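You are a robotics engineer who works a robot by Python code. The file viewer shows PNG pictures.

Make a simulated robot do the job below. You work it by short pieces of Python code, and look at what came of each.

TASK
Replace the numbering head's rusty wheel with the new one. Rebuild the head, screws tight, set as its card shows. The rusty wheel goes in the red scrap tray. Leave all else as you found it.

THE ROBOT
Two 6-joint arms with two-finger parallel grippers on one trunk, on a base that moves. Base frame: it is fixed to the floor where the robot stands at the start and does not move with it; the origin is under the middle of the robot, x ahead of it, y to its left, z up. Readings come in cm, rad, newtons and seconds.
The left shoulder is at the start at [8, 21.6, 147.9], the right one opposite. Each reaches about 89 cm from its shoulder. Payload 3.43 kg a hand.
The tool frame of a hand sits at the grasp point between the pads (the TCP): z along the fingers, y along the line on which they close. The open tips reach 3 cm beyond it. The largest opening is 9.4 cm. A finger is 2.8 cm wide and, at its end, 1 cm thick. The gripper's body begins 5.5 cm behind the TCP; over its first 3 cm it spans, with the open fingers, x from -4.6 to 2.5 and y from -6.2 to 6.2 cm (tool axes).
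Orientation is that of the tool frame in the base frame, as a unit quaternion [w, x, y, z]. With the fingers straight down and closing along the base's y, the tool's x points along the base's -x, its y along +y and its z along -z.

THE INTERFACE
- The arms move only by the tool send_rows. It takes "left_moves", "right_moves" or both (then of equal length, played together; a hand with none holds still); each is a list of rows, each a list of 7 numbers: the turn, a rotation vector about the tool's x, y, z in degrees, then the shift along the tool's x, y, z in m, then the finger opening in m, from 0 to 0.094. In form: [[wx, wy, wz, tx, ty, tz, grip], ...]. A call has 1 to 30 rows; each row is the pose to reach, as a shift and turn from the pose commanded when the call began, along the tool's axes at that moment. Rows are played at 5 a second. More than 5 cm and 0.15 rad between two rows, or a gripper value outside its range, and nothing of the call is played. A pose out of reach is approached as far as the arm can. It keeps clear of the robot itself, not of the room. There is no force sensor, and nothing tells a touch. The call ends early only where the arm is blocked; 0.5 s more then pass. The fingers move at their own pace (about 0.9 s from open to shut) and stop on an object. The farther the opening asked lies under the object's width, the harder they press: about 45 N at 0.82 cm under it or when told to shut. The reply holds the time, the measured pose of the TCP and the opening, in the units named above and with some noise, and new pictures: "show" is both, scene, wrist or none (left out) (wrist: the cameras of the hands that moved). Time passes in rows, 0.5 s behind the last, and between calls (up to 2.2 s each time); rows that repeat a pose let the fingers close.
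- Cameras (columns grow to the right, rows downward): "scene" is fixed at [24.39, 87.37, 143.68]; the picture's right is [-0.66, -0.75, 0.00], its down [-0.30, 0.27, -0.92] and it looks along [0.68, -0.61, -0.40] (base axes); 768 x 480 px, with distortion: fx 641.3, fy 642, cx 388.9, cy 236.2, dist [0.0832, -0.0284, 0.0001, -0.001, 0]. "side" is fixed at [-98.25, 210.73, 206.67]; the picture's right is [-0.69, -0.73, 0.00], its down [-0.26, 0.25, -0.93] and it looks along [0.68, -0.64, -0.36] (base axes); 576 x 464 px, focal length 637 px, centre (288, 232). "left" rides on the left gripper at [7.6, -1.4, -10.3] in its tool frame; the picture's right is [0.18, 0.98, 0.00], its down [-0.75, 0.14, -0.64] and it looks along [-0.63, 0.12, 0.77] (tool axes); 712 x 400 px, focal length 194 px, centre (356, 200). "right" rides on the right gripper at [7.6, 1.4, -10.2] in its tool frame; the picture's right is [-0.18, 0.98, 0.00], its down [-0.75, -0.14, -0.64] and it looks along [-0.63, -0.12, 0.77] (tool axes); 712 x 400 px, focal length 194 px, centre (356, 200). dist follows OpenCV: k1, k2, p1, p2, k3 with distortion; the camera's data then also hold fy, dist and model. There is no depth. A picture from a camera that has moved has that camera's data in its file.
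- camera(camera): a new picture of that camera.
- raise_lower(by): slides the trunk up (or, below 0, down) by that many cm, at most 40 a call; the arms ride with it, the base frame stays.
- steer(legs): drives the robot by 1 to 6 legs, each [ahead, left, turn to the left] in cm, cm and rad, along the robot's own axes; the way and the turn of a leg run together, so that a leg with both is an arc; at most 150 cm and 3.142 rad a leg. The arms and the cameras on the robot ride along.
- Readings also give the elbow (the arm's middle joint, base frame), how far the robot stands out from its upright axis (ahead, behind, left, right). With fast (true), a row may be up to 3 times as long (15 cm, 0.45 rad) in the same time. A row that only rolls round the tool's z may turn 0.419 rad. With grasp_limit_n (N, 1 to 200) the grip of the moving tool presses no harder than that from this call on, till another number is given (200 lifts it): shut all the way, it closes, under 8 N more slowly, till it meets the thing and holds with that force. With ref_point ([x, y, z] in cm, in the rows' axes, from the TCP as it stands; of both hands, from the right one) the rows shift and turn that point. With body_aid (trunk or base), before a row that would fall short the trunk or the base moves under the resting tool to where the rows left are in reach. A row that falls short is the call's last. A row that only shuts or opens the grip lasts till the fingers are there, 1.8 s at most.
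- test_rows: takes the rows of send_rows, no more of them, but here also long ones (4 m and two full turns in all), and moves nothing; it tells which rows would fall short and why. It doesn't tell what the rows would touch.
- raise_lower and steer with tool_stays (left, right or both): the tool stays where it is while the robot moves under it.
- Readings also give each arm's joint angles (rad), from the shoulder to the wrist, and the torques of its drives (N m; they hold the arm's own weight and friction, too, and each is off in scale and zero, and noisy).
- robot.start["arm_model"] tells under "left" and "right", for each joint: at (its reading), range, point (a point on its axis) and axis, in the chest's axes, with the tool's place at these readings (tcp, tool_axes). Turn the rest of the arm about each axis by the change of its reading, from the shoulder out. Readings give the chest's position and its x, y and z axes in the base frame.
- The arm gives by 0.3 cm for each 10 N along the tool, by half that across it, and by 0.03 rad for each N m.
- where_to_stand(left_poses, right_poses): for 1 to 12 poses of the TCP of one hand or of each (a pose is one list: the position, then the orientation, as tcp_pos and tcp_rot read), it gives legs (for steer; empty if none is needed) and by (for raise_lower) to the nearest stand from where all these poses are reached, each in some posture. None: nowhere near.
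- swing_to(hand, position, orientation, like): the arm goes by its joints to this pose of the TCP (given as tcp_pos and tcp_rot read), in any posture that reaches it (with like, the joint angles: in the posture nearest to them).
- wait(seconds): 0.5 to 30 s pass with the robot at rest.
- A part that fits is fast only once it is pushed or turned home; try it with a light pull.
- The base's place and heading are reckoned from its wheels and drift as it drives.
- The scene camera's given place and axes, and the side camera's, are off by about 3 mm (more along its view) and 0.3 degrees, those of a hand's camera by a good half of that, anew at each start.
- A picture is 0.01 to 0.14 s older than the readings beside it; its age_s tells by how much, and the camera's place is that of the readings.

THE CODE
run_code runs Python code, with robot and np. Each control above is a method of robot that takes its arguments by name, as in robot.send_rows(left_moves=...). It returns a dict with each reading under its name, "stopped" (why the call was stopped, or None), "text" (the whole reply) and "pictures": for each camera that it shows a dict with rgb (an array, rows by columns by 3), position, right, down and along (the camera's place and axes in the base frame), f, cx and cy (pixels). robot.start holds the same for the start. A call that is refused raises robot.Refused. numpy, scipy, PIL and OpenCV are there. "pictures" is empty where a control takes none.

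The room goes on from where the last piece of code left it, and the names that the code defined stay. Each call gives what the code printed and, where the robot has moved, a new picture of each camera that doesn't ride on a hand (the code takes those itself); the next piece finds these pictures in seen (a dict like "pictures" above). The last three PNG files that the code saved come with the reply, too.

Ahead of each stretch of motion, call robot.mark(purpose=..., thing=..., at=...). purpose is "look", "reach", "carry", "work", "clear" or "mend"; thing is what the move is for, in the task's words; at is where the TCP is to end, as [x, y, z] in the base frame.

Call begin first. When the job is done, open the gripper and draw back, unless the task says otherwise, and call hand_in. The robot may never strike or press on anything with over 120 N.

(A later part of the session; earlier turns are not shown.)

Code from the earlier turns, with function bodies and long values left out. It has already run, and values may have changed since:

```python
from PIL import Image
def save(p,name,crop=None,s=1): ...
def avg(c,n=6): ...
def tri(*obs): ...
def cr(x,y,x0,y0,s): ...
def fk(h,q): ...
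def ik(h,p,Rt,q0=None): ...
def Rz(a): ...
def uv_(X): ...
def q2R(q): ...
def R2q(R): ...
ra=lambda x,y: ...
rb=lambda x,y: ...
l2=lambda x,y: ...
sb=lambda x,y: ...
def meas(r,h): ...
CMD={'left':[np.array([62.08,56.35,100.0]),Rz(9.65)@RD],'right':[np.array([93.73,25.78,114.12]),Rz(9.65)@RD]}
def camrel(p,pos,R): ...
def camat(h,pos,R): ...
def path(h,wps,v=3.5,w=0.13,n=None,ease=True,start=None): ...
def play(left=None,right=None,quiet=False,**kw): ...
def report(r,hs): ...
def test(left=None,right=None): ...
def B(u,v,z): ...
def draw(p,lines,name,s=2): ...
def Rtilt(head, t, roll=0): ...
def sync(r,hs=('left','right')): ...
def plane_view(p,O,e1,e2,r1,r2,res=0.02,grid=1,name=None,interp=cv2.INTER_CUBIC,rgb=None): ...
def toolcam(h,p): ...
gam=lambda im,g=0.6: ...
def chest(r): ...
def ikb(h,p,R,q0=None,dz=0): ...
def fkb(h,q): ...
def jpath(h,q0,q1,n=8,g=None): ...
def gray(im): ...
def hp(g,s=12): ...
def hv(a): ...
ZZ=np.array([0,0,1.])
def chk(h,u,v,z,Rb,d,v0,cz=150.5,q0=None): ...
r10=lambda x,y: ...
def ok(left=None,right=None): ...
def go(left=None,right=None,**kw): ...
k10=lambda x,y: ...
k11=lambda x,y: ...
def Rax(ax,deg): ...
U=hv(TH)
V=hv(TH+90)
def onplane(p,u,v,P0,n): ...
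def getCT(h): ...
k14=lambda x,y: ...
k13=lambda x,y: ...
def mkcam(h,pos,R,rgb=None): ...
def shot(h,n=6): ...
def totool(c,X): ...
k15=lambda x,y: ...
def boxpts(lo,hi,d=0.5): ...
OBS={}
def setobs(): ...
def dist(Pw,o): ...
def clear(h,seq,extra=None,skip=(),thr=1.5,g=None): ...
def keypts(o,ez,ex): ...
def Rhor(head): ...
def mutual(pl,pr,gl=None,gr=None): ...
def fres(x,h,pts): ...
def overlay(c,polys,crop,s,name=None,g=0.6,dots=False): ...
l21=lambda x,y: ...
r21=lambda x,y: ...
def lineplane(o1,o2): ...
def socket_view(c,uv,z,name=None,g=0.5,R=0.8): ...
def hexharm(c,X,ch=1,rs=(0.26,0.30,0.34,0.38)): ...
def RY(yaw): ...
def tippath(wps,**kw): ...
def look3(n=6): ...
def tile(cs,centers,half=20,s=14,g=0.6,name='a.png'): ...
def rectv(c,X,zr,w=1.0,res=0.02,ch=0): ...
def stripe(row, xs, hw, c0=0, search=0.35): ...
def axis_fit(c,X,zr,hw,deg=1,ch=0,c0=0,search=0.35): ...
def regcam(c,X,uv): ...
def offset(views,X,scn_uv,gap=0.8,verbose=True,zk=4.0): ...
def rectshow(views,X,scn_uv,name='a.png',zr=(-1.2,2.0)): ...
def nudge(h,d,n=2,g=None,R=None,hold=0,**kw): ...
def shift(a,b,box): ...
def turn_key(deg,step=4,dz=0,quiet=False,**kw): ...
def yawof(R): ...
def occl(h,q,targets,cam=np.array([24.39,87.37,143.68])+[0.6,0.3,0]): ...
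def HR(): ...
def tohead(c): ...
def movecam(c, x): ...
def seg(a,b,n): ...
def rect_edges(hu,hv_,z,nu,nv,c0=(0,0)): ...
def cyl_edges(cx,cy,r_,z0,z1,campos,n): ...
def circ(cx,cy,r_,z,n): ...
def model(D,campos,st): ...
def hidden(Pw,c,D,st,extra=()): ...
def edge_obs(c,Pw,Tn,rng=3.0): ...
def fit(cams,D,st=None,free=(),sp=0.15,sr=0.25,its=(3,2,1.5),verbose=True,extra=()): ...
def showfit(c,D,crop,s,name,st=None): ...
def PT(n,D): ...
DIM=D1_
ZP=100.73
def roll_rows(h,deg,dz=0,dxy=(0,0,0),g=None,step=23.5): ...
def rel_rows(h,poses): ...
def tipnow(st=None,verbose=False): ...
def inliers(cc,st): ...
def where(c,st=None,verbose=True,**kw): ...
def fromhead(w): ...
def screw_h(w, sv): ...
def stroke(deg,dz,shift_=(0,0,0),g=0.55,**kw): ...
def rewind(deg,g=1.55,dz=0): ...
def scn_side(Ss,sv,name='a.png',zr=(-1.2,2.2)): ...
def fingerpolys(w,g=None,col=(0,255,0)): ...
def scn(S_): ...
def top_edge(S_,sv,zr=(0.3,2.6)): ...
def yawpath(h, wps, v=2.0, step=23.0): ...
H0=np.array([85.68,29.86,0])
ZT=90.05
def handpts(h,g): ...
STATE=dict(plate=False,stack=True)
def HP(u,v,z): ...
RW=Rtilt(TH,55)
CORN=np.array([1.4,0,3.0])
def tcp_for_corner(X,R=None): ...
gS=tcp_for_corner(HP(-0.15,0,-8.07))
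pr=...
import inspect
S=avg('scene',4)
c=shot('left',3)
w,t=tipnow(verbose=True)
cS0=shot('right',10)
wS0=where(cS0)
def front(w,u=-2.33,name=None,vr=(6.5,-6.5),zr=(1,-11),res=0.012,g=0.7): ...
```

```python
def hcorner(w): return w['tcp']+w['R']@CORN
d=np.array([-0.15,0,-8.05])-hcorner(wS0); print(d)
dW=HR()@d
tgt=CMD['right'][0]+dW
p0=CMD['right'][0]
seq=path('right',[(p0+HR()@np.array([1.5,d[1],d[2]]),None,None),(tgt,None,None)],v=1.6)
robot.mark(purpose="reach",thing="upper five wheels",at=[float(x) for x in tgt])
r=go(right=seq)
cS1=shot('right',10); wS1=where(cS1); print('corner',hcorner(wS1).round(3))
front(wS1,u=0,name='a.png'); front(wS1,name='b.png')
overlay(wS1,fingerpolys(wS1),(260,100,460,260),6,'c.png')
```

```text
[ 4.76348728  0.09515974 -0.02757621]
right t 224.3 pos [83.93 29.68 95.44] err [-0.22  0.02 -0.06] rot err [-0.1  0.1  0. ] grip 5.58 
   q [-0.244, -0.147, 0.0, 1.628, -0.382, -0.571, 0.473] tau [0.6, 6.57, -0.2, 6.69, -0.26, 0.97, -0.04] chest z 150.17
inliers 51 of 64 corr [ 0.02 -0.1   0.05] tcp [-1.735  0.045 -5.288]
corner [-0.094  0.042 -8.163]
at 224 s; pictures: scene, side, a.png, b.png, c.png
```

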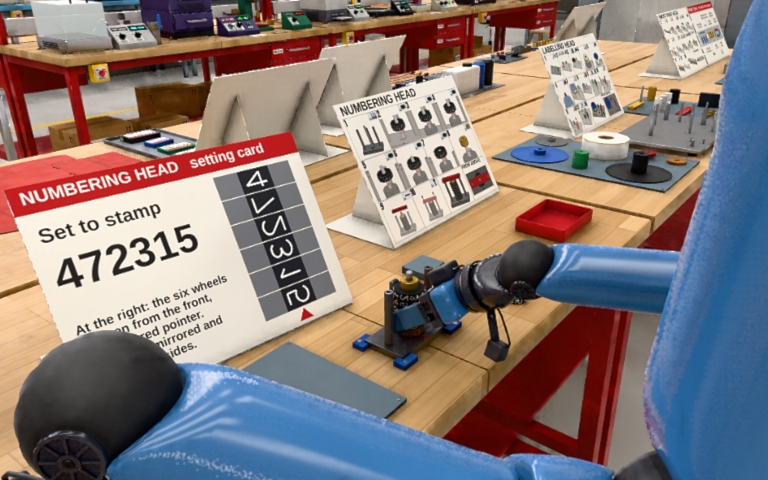

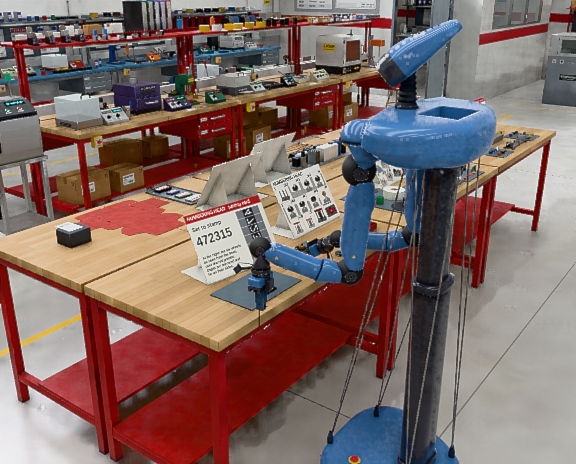

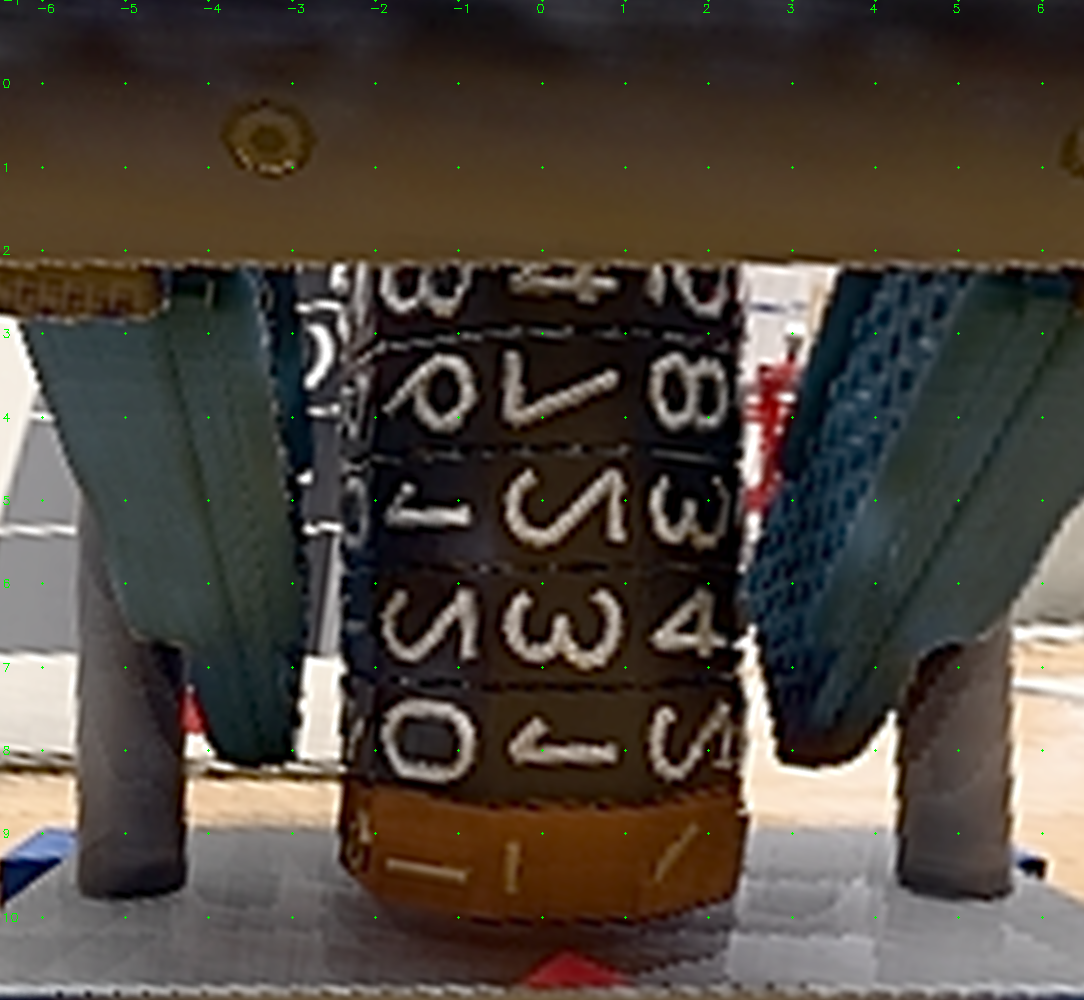

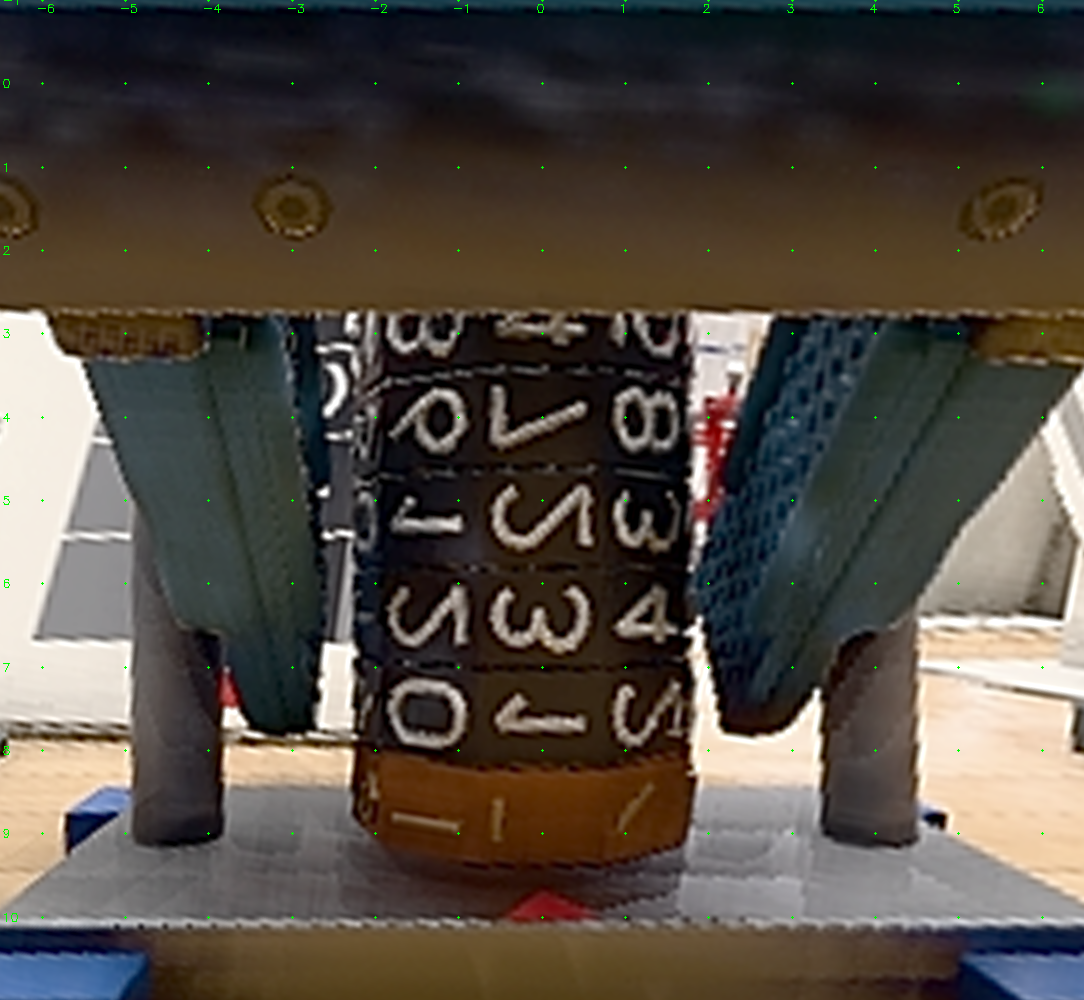

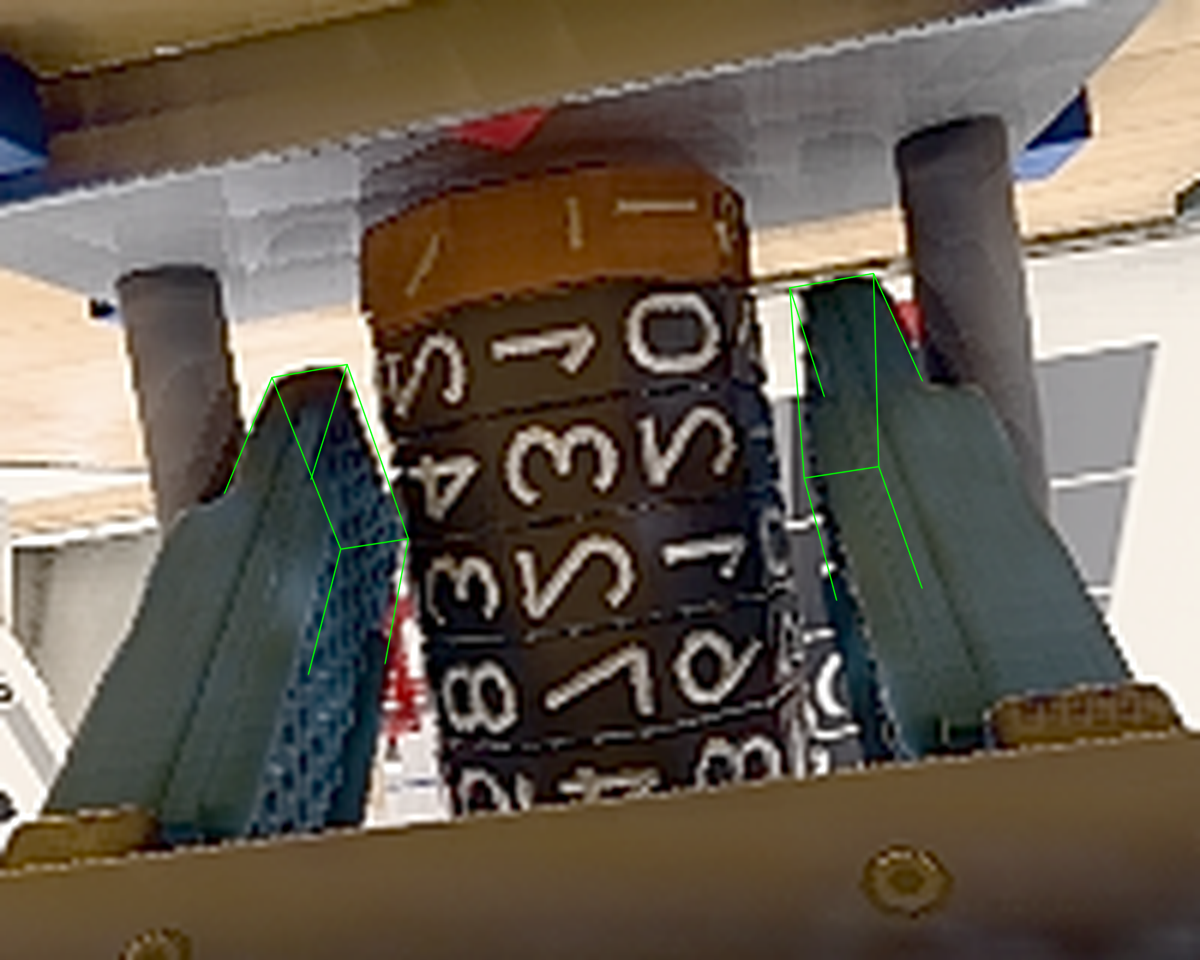

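```python
p0=CMD['right'][0]+HR()@np.array([0.0,-0.03,0.12])
robot.mark(purpose="reach",thing="upper five wheels",at=[float(x) for x in p0])
r=go(right=[(p0,RW,5.6),(p0,RW,5.1),(p0,RW,4.7),(p0,RW,4.3),(p0,RW,3.9),(p0,RW,3.9)])
STK={'grip':p0.copy(),'gripm':meas(r,'right'),'tau0':np.array(r['right_joint torques'])}
cS2=shot('right',10); wS2=where(cS2); print('corner',hcorner(wS2).round(3))
front(wS2,u=0,name='a.png'); front(wS2,name='b.png')
```

```text
right t 225.9 pos [84.11 29.51 95.56] err [-0.04 -0.13 -0.06] rot err [-0.   0.1 -0.1] grip 4.9 
   q [-0.246, -0.147, 0.0, 1.632, -0.384, -0.576, 0.475] tau [0.29, 6.92, -0.34, 7.47, -0.28, 1.6, -0.08] chest z 150.22
inliers 50 of 70 corr [-0.11  0.07  0.01] tcp [-1.712  0.024 -5.21 ]
corner [-0.072  0.018 -8.085]
at 226 s; pictures: scene, side, a.png, b.png
```

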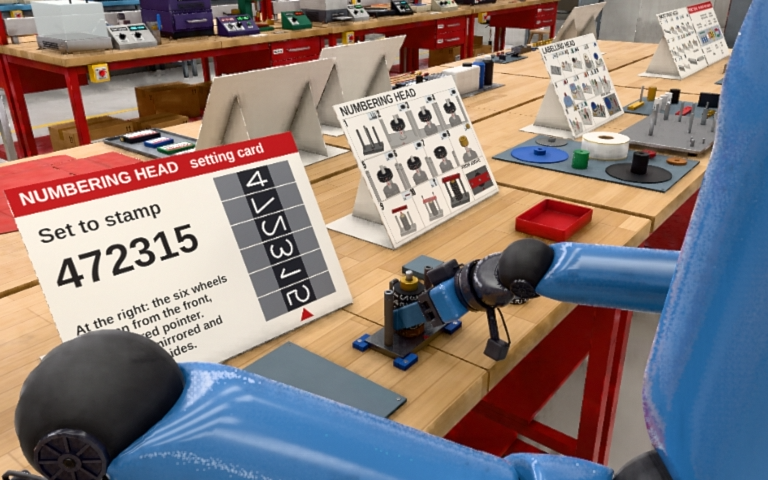

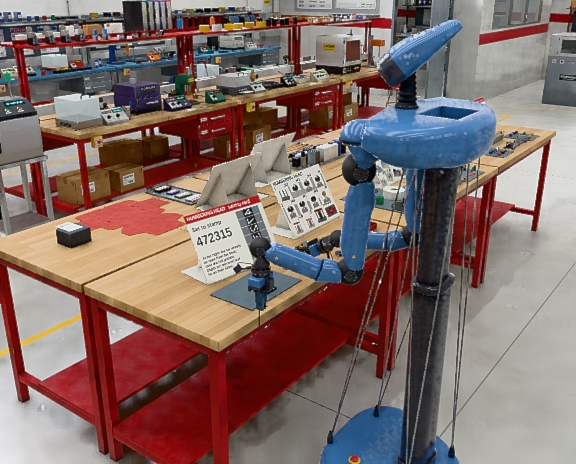

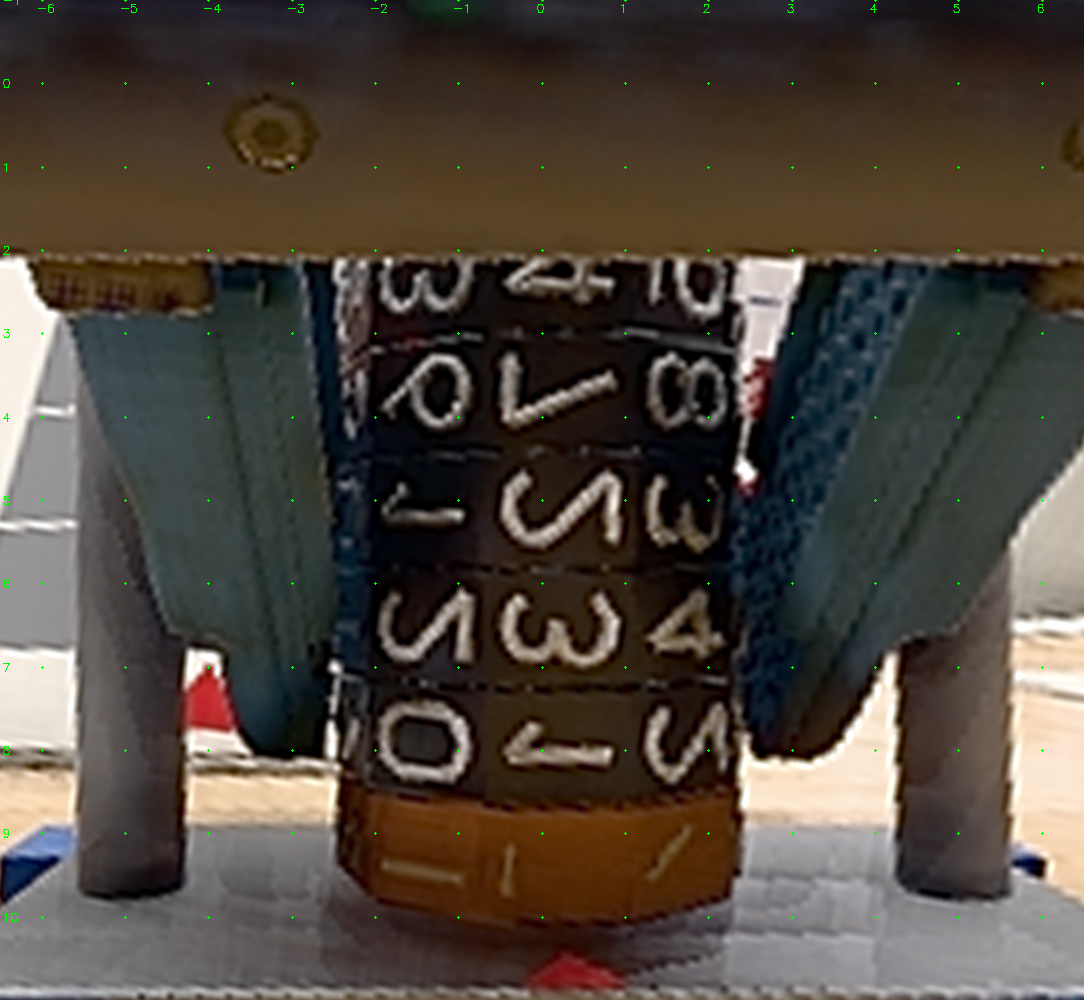

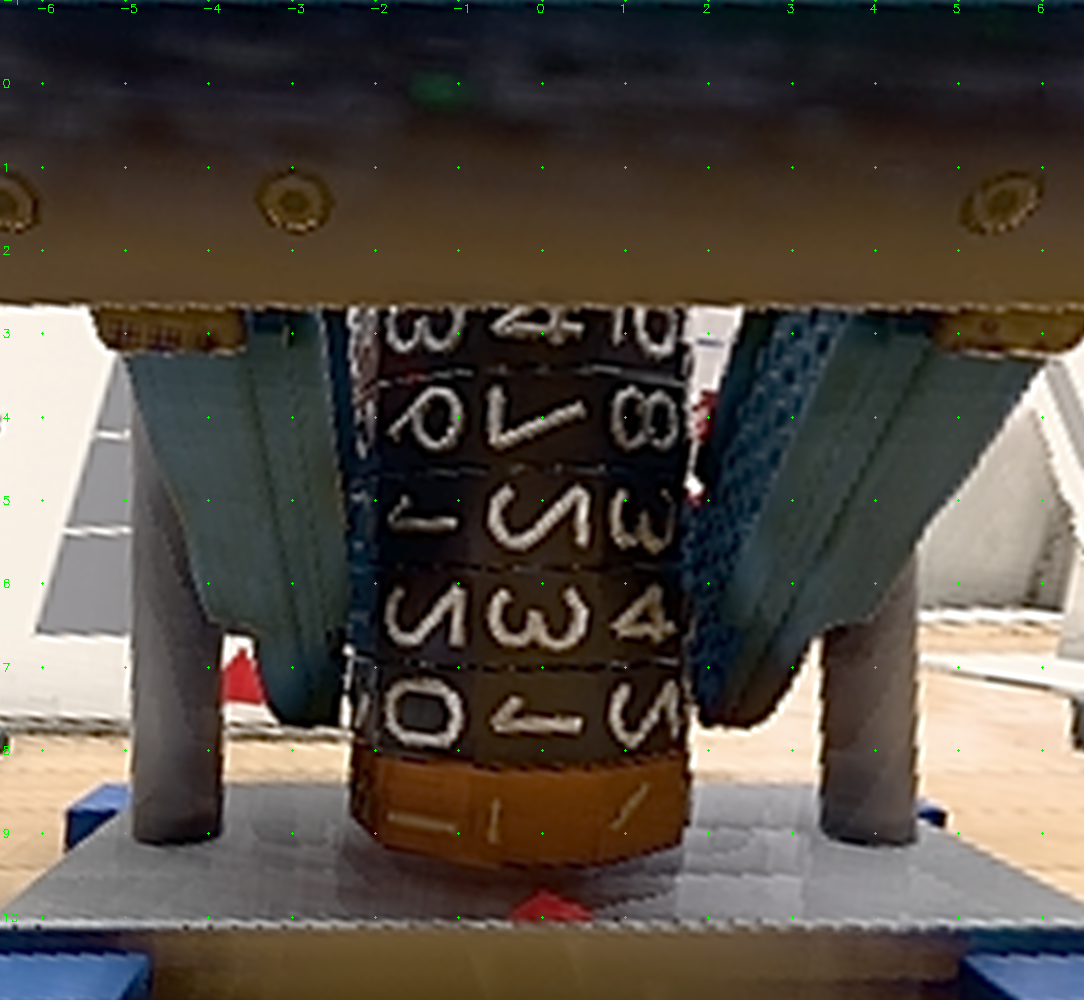

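```python
p1=STK['grip']+6.8*ZZ
robot.mark(purpose="carry",thing="upper five wheels",at=[float(x) for x in p1])
r=go(right=path('right',[(p1,None,None)],v=0.9))
cS3=shot('right',10); SS3=avg('scene',8)
STATE['stack']=False
wS3=where(cS3); print('corner',hcorner(wS3).round(3))
save(cS3,'a.png',crop=(200,0,560,260),s=4); save(SS3,'b.png',crop=(340,210,500,380),s=6)
front(wS3,u=0,name='c.png',zr=(5,-11),res=0.015)
```

```text
right t 228.2 pos [ 84.14  29.63 102.19] err [-0.01 -0.01 -0.23] rot err [-0.1  0.6  0.2] grip 4.9 
   q [-0.246, -0.162, 0.0, 1.862, -0.291, -0.787, 0.36] tau [-0.42, 11.4, 0.5, 10.86, -0.62, 3.15, -0.12] chest z 150.22
inliers 111 of 182 corr [-0.16 -0.08  0.11] tcp [-1.709 -0.003  1.548]
corner [-0.088  0.004 -1.338]
at 228 s; pictures: scene, side, a.png, b.png, c.png
```

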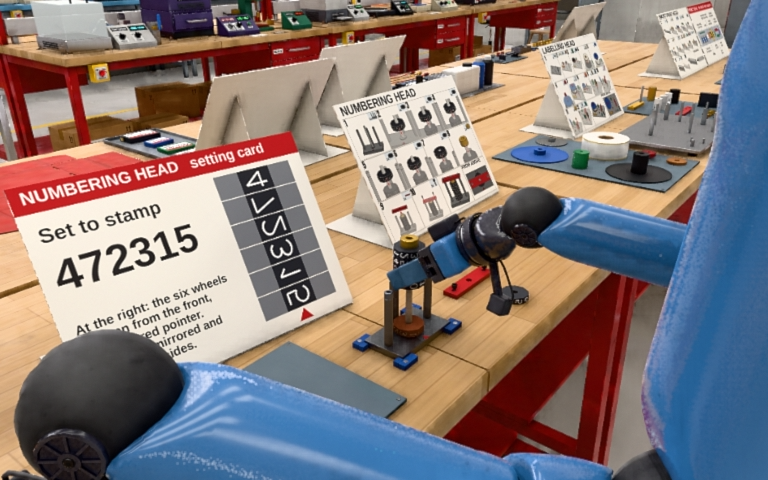

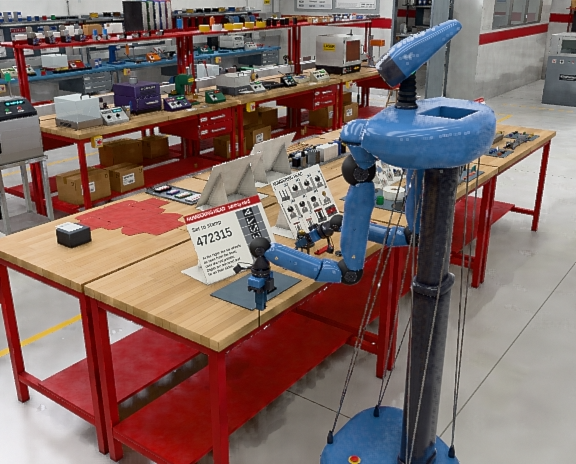

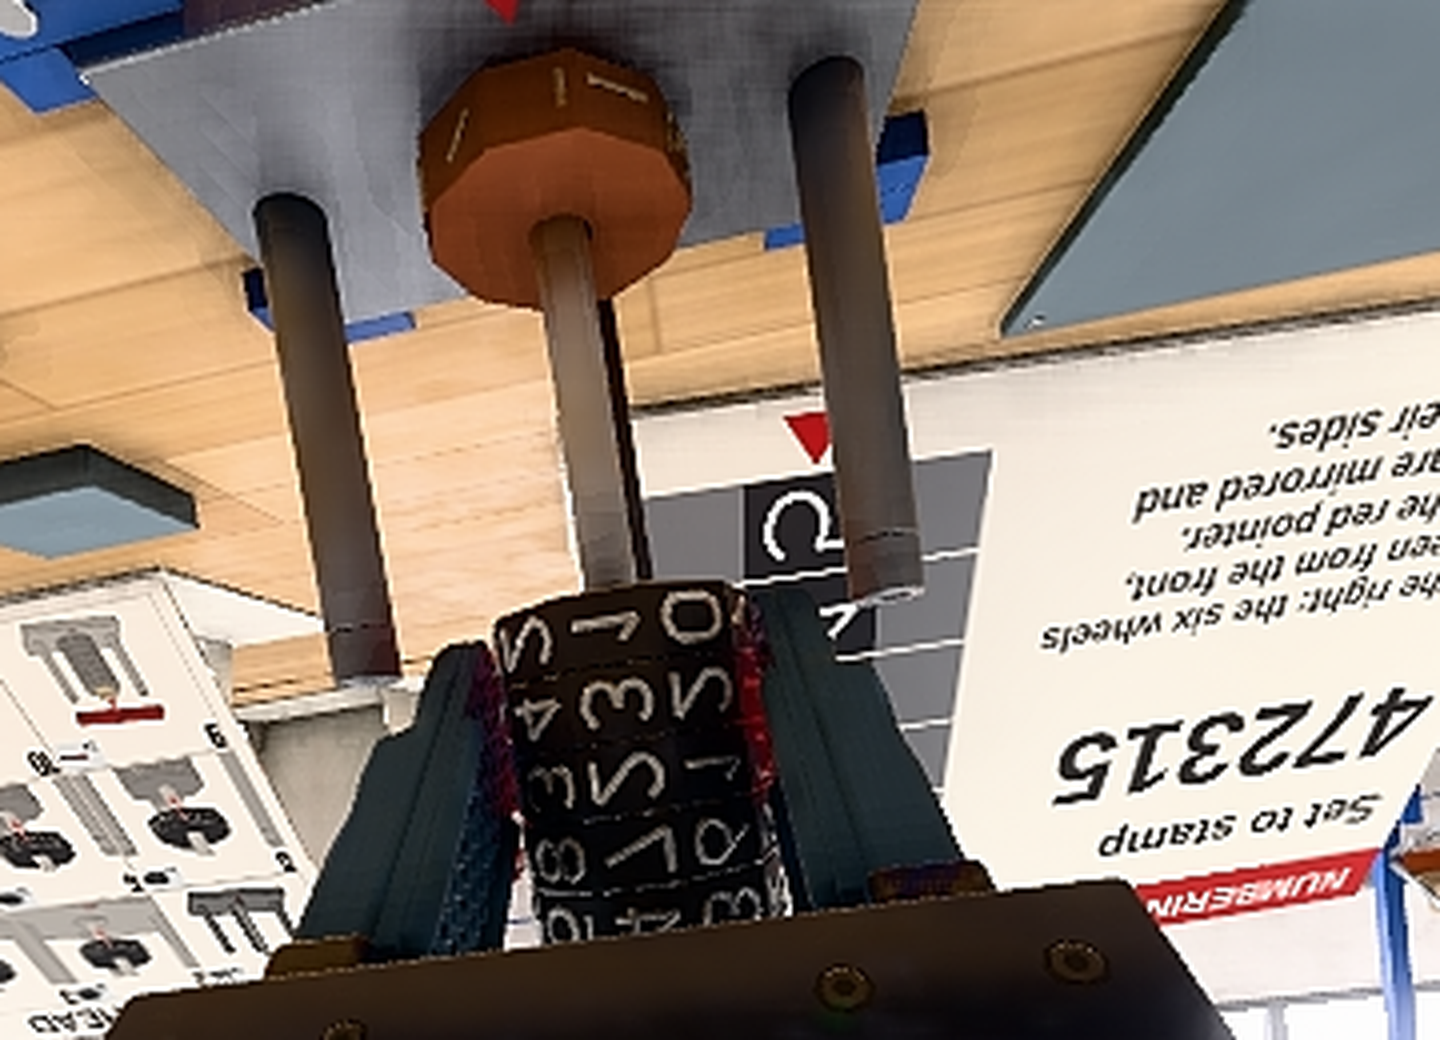

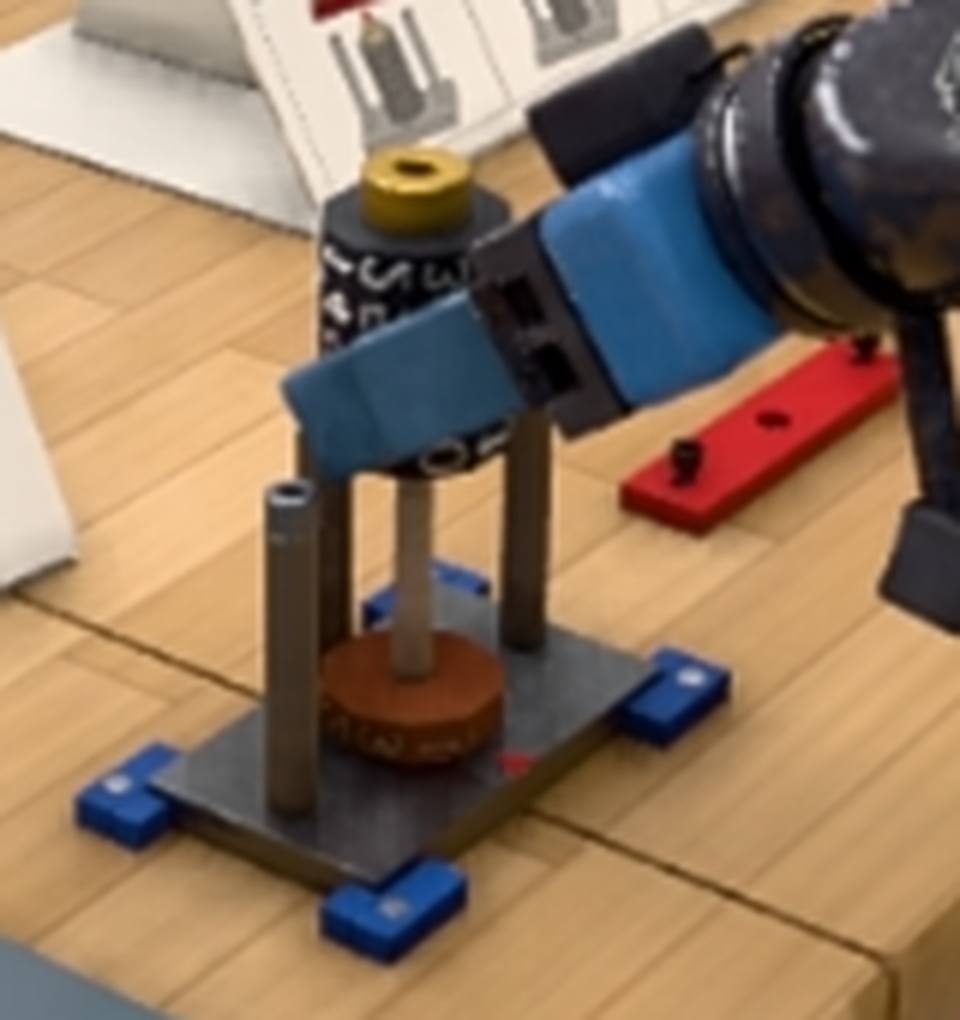

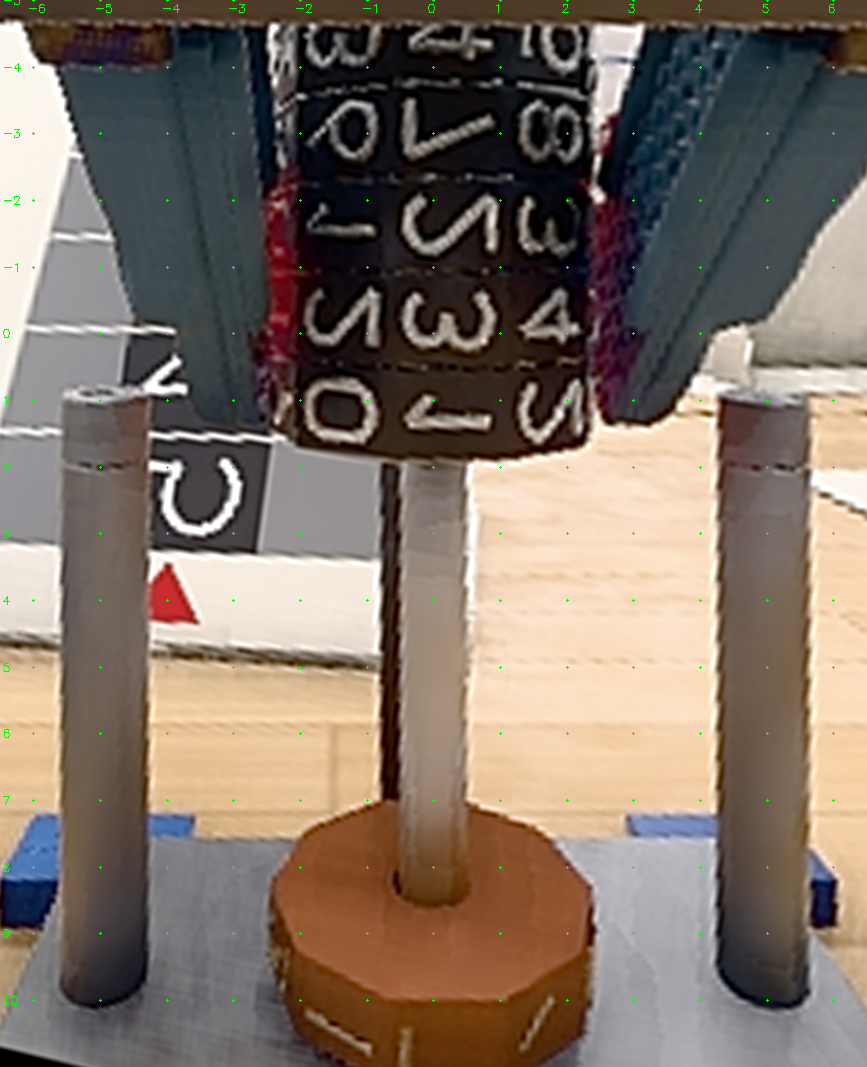

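```python
STK['mid']=p1.copy()
zb=ZT-ZP
ims=[]
for w in (wS0,wS1):
    ims.append(plane_view(w,[0,11.5,zb],[1,0,0],[0,0,-1],(-11,1),(-1.5,1.5),res=0.01,grid=0.5,rgb=gam(w['rgb'],0.7)))
Image.fromarray(np.vstack(ims)).save('a.png')
plane_view(wS0,[0,0,zb],[0,-1,0],[-1,0,0],(-26,26),(-14,16),res=0.04,grid=2,name='b.png')
print(zb)
```

```text
-10.680000000000007
at 228 s; pictures: a.png, b.png
```

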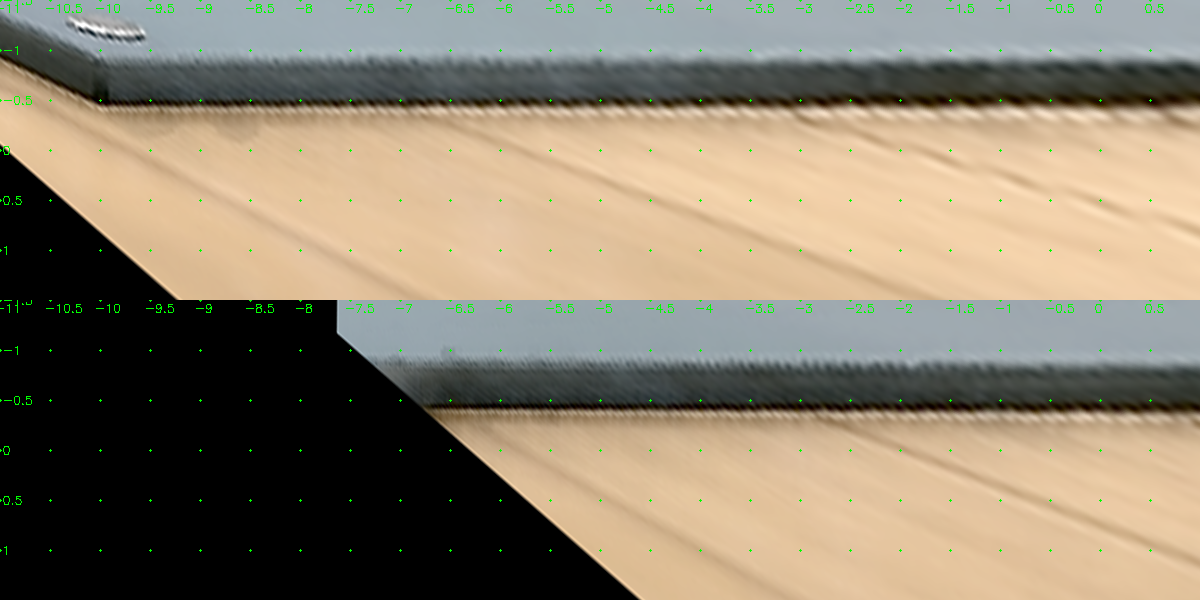

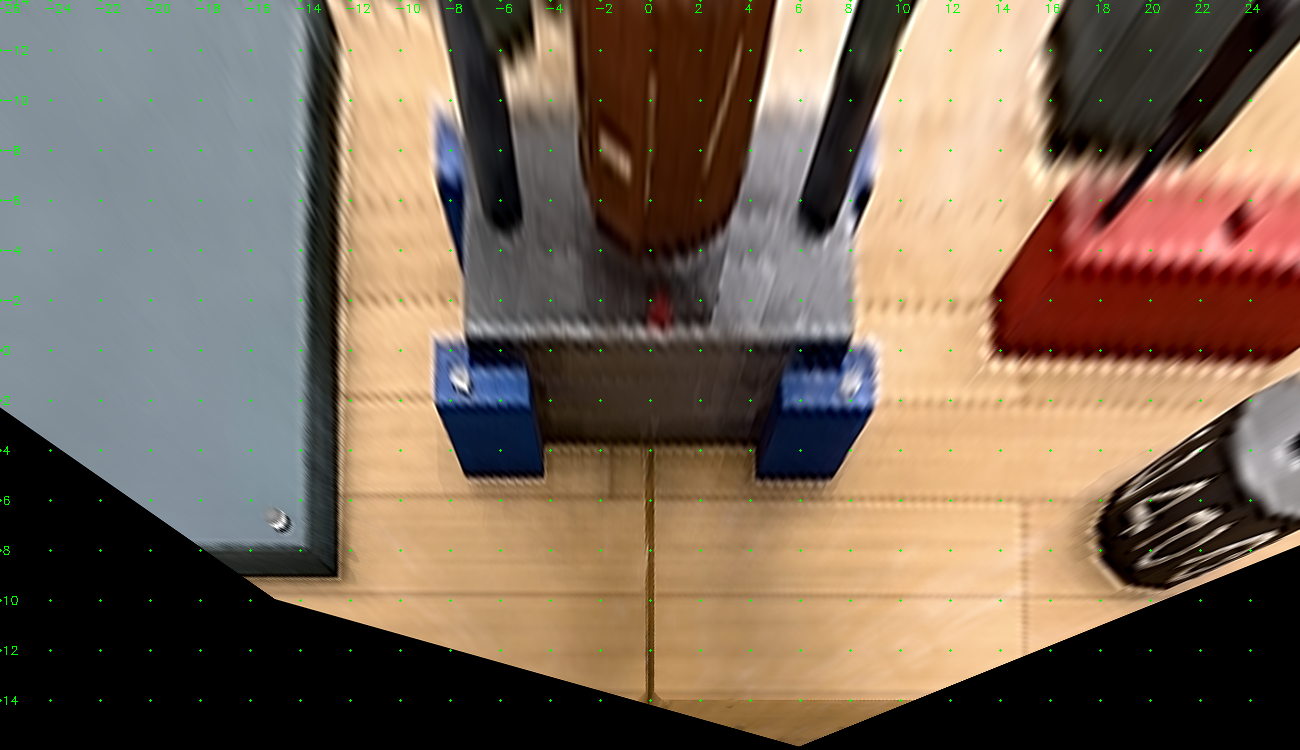

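```python
OBS['mat']=('box',(-9,12.5,90.05),(12.5,45,90.55)); OBS['bench']=('box',(-14.1,-70,80),(60,70,90.05))
OBS['stack']=('cyl',(0,0),2.45,91,92.55); OBS.pop('spacer',None)
def cylpts(c,r_,z0,z1,R,n=20,m=5):
    a=np.linspace(0,2*np.pi,n,endpoint=False); P_=np.array([[rr*np.cos(t),rr*np.sin(t),z] for t in a for z in np.linspace(z0,z1,m) for rr in (r_,r_*0.6)])
    return (P_+c)@R
STK['load']=cylpts(1.71*U,2.45,-3.01,3.0,RW)
g0=STK['grip']; def_=lambda u,v,z: g0+u*U+v*V+z*ZZ
wps=[(def_(0,0,9.15),None,None,0.8),(def_(-0.3,0.5,9.6),None,None,0.7),(def_(-3,5.5,9.4),None,None,2.0),(def_(-4.4,13,6.0),None,None,2.4),(def_(-4.5,17,2.0),None,None,2.2),(def_(-4.5,17.5,-0.4),None,None,1.4),(def_(-4.5,17.5,-1.65),None,None,0.6)]
pS=path('right',wps); print(len(pS))
for p,_,_ in pS: print((HR().T@(p-g0)).round(2))
clear('right',pS[3:],extra=STK['load'],g=4.9); print(ok(None,pS)); mutual([(CMD['left'][0],CMD['left'][1],0.4)],pS[-3:])
```

```text
19
[0.   0.   7.15]
[0.   0.   7.88]
[0.   0.   8.63]
[-0.    0.01  9.21]
[-0.31  0.51  9.6 ]
[-1.08  1.75  9.57]
[-2.18  3.67  9.5 ]
[-3.05  5.65  9.39]
[-3.6   7.7   8.87]
[-4.03  9.92  7.86]
[-4.31 12.04  6.63]
[-4.45 13.87  5.38]
[-4.49 15.67  3.84]
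[-4.5  16.9   2.26]
[-4.5  17.32  0.79]
[-4.5 17.5 -0.4]
[-4.5  17.5  -1.15]
[-4.5  17.5  -1.56]
[-4.5  17.5  -1.65]
clearance right {('fing', 'bench'): (1.05, 15), ('fing', 'shaft'): (1.3, 2), ('fing', 'mat'): (0.55, 15), ('load', 'bench'): (0.91, 15), ('load', 'shaft'): (0.98, 2), ('load', 'mat'): (0.41, 15)}
True
hand to hand (26.7, 2)
at 228 s; pictures: scene, side
```

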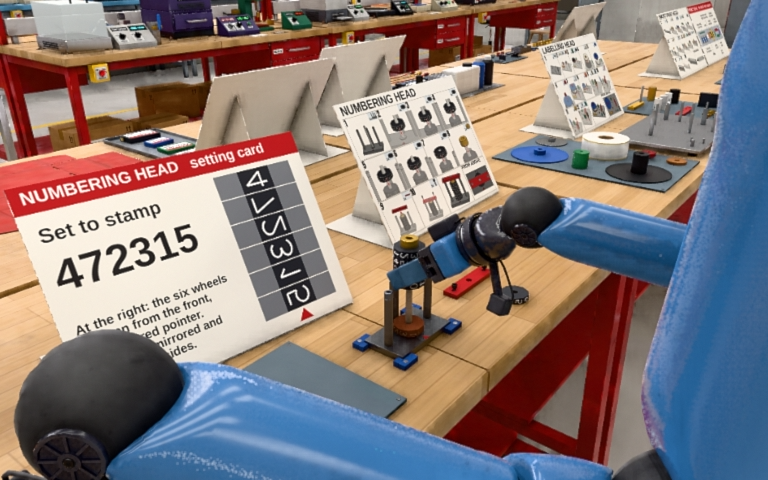

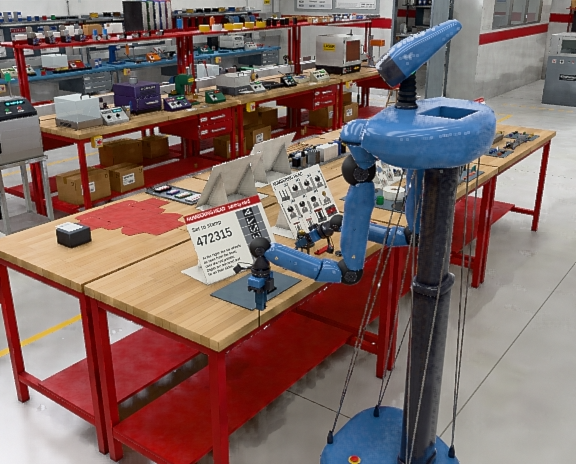

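```python
robot.mark(purpose="carry",thing="upper five wheels",at=[float(x) for x in def_(-4.5,17.5,-2.0)])
r=go(right=pS)
cS4=shot('right',10); SS4=avg('scene',8)
print(shift(cS3,cS4,(330,152,382,228)))
save(cS4,'a.png',crop=(200,0,560,260),s=4); save(SS4,'b.png',crop=(260,280,460,440),s=6)
```

```text
right t 233.0 pos [76.27 46.07 94.09] err [-0.18  0.09  0.12] rot err [-0.1 -0.   0. ] grip 4.9 
   q [-0.798, 0.003, 0.0, 1.429, -0.88, -0.873, 1.197] tau [0.38, 12.27, -0.16, 9.52, -2.0, 1.22, 0.04] chest z 150.15
(array([0.09, 0.03], dtype=float32), 0.9)
at 233 s; pictures: scene, side, a.png, b.png
```

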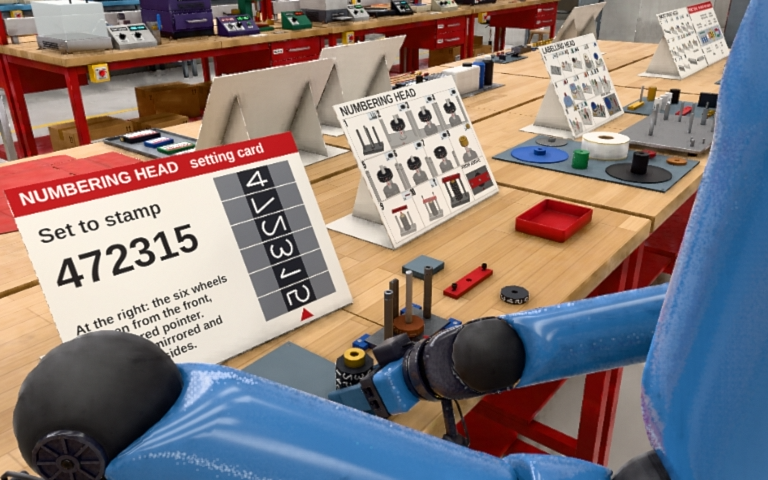

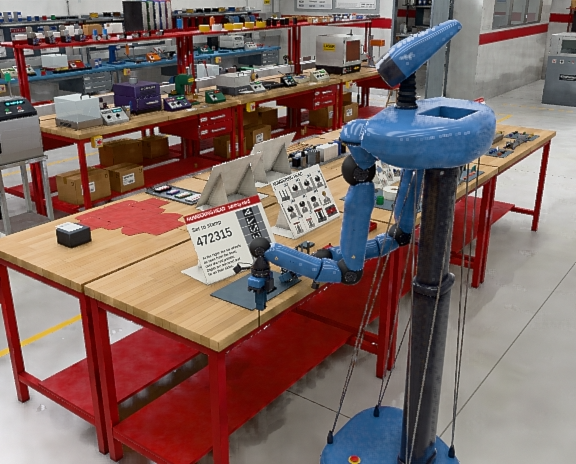

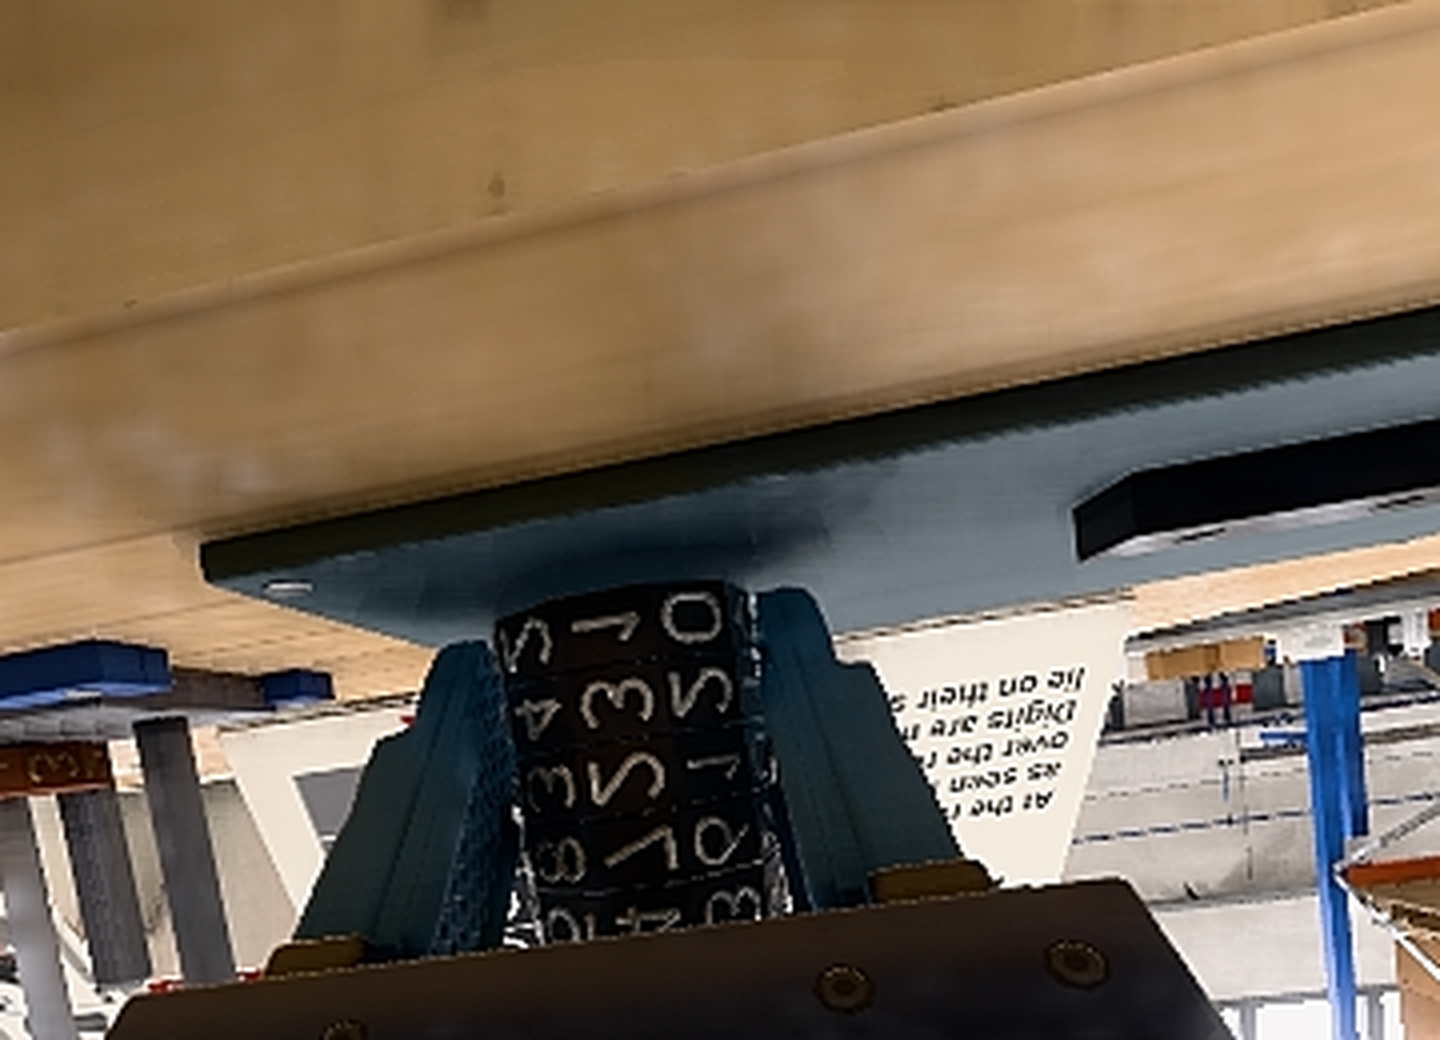

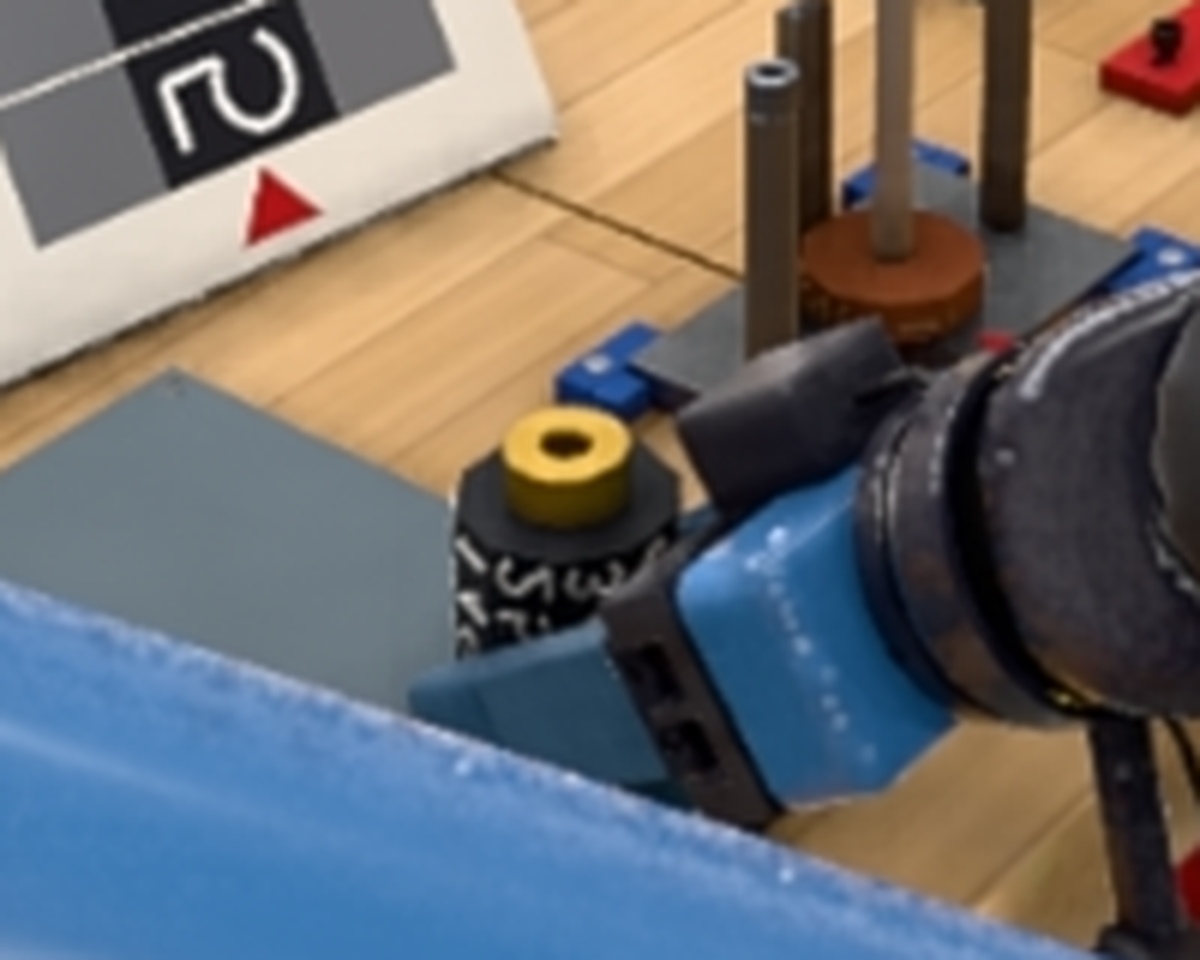

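```python
r=nudge('right',-0.5*ZZ,n=3)
cS5=shot('right',10); print(shift(cS3,cS5,(330,152,382,228)))
save(cS5,'a.png',crop=(250,80,470,240),s=6)
```

```text
right t 233.9 pos [76.24 46.12 93.61] err [-0.21  0.14  0.14] rot err [-0.  -0.   0.2] grip 4.9 
   q [-0.798, 0.005, 0.0, 1.412, -0.888, -0.864, 1.21] tau [0.56, 12.65, -0.1, 10.19, -1.73, 1.25, -0.17] chest z 150.15
(array([0.08, 0.03], dtype=float32), 0.86)
at 234 s; pictures: scene, side, a.png
```

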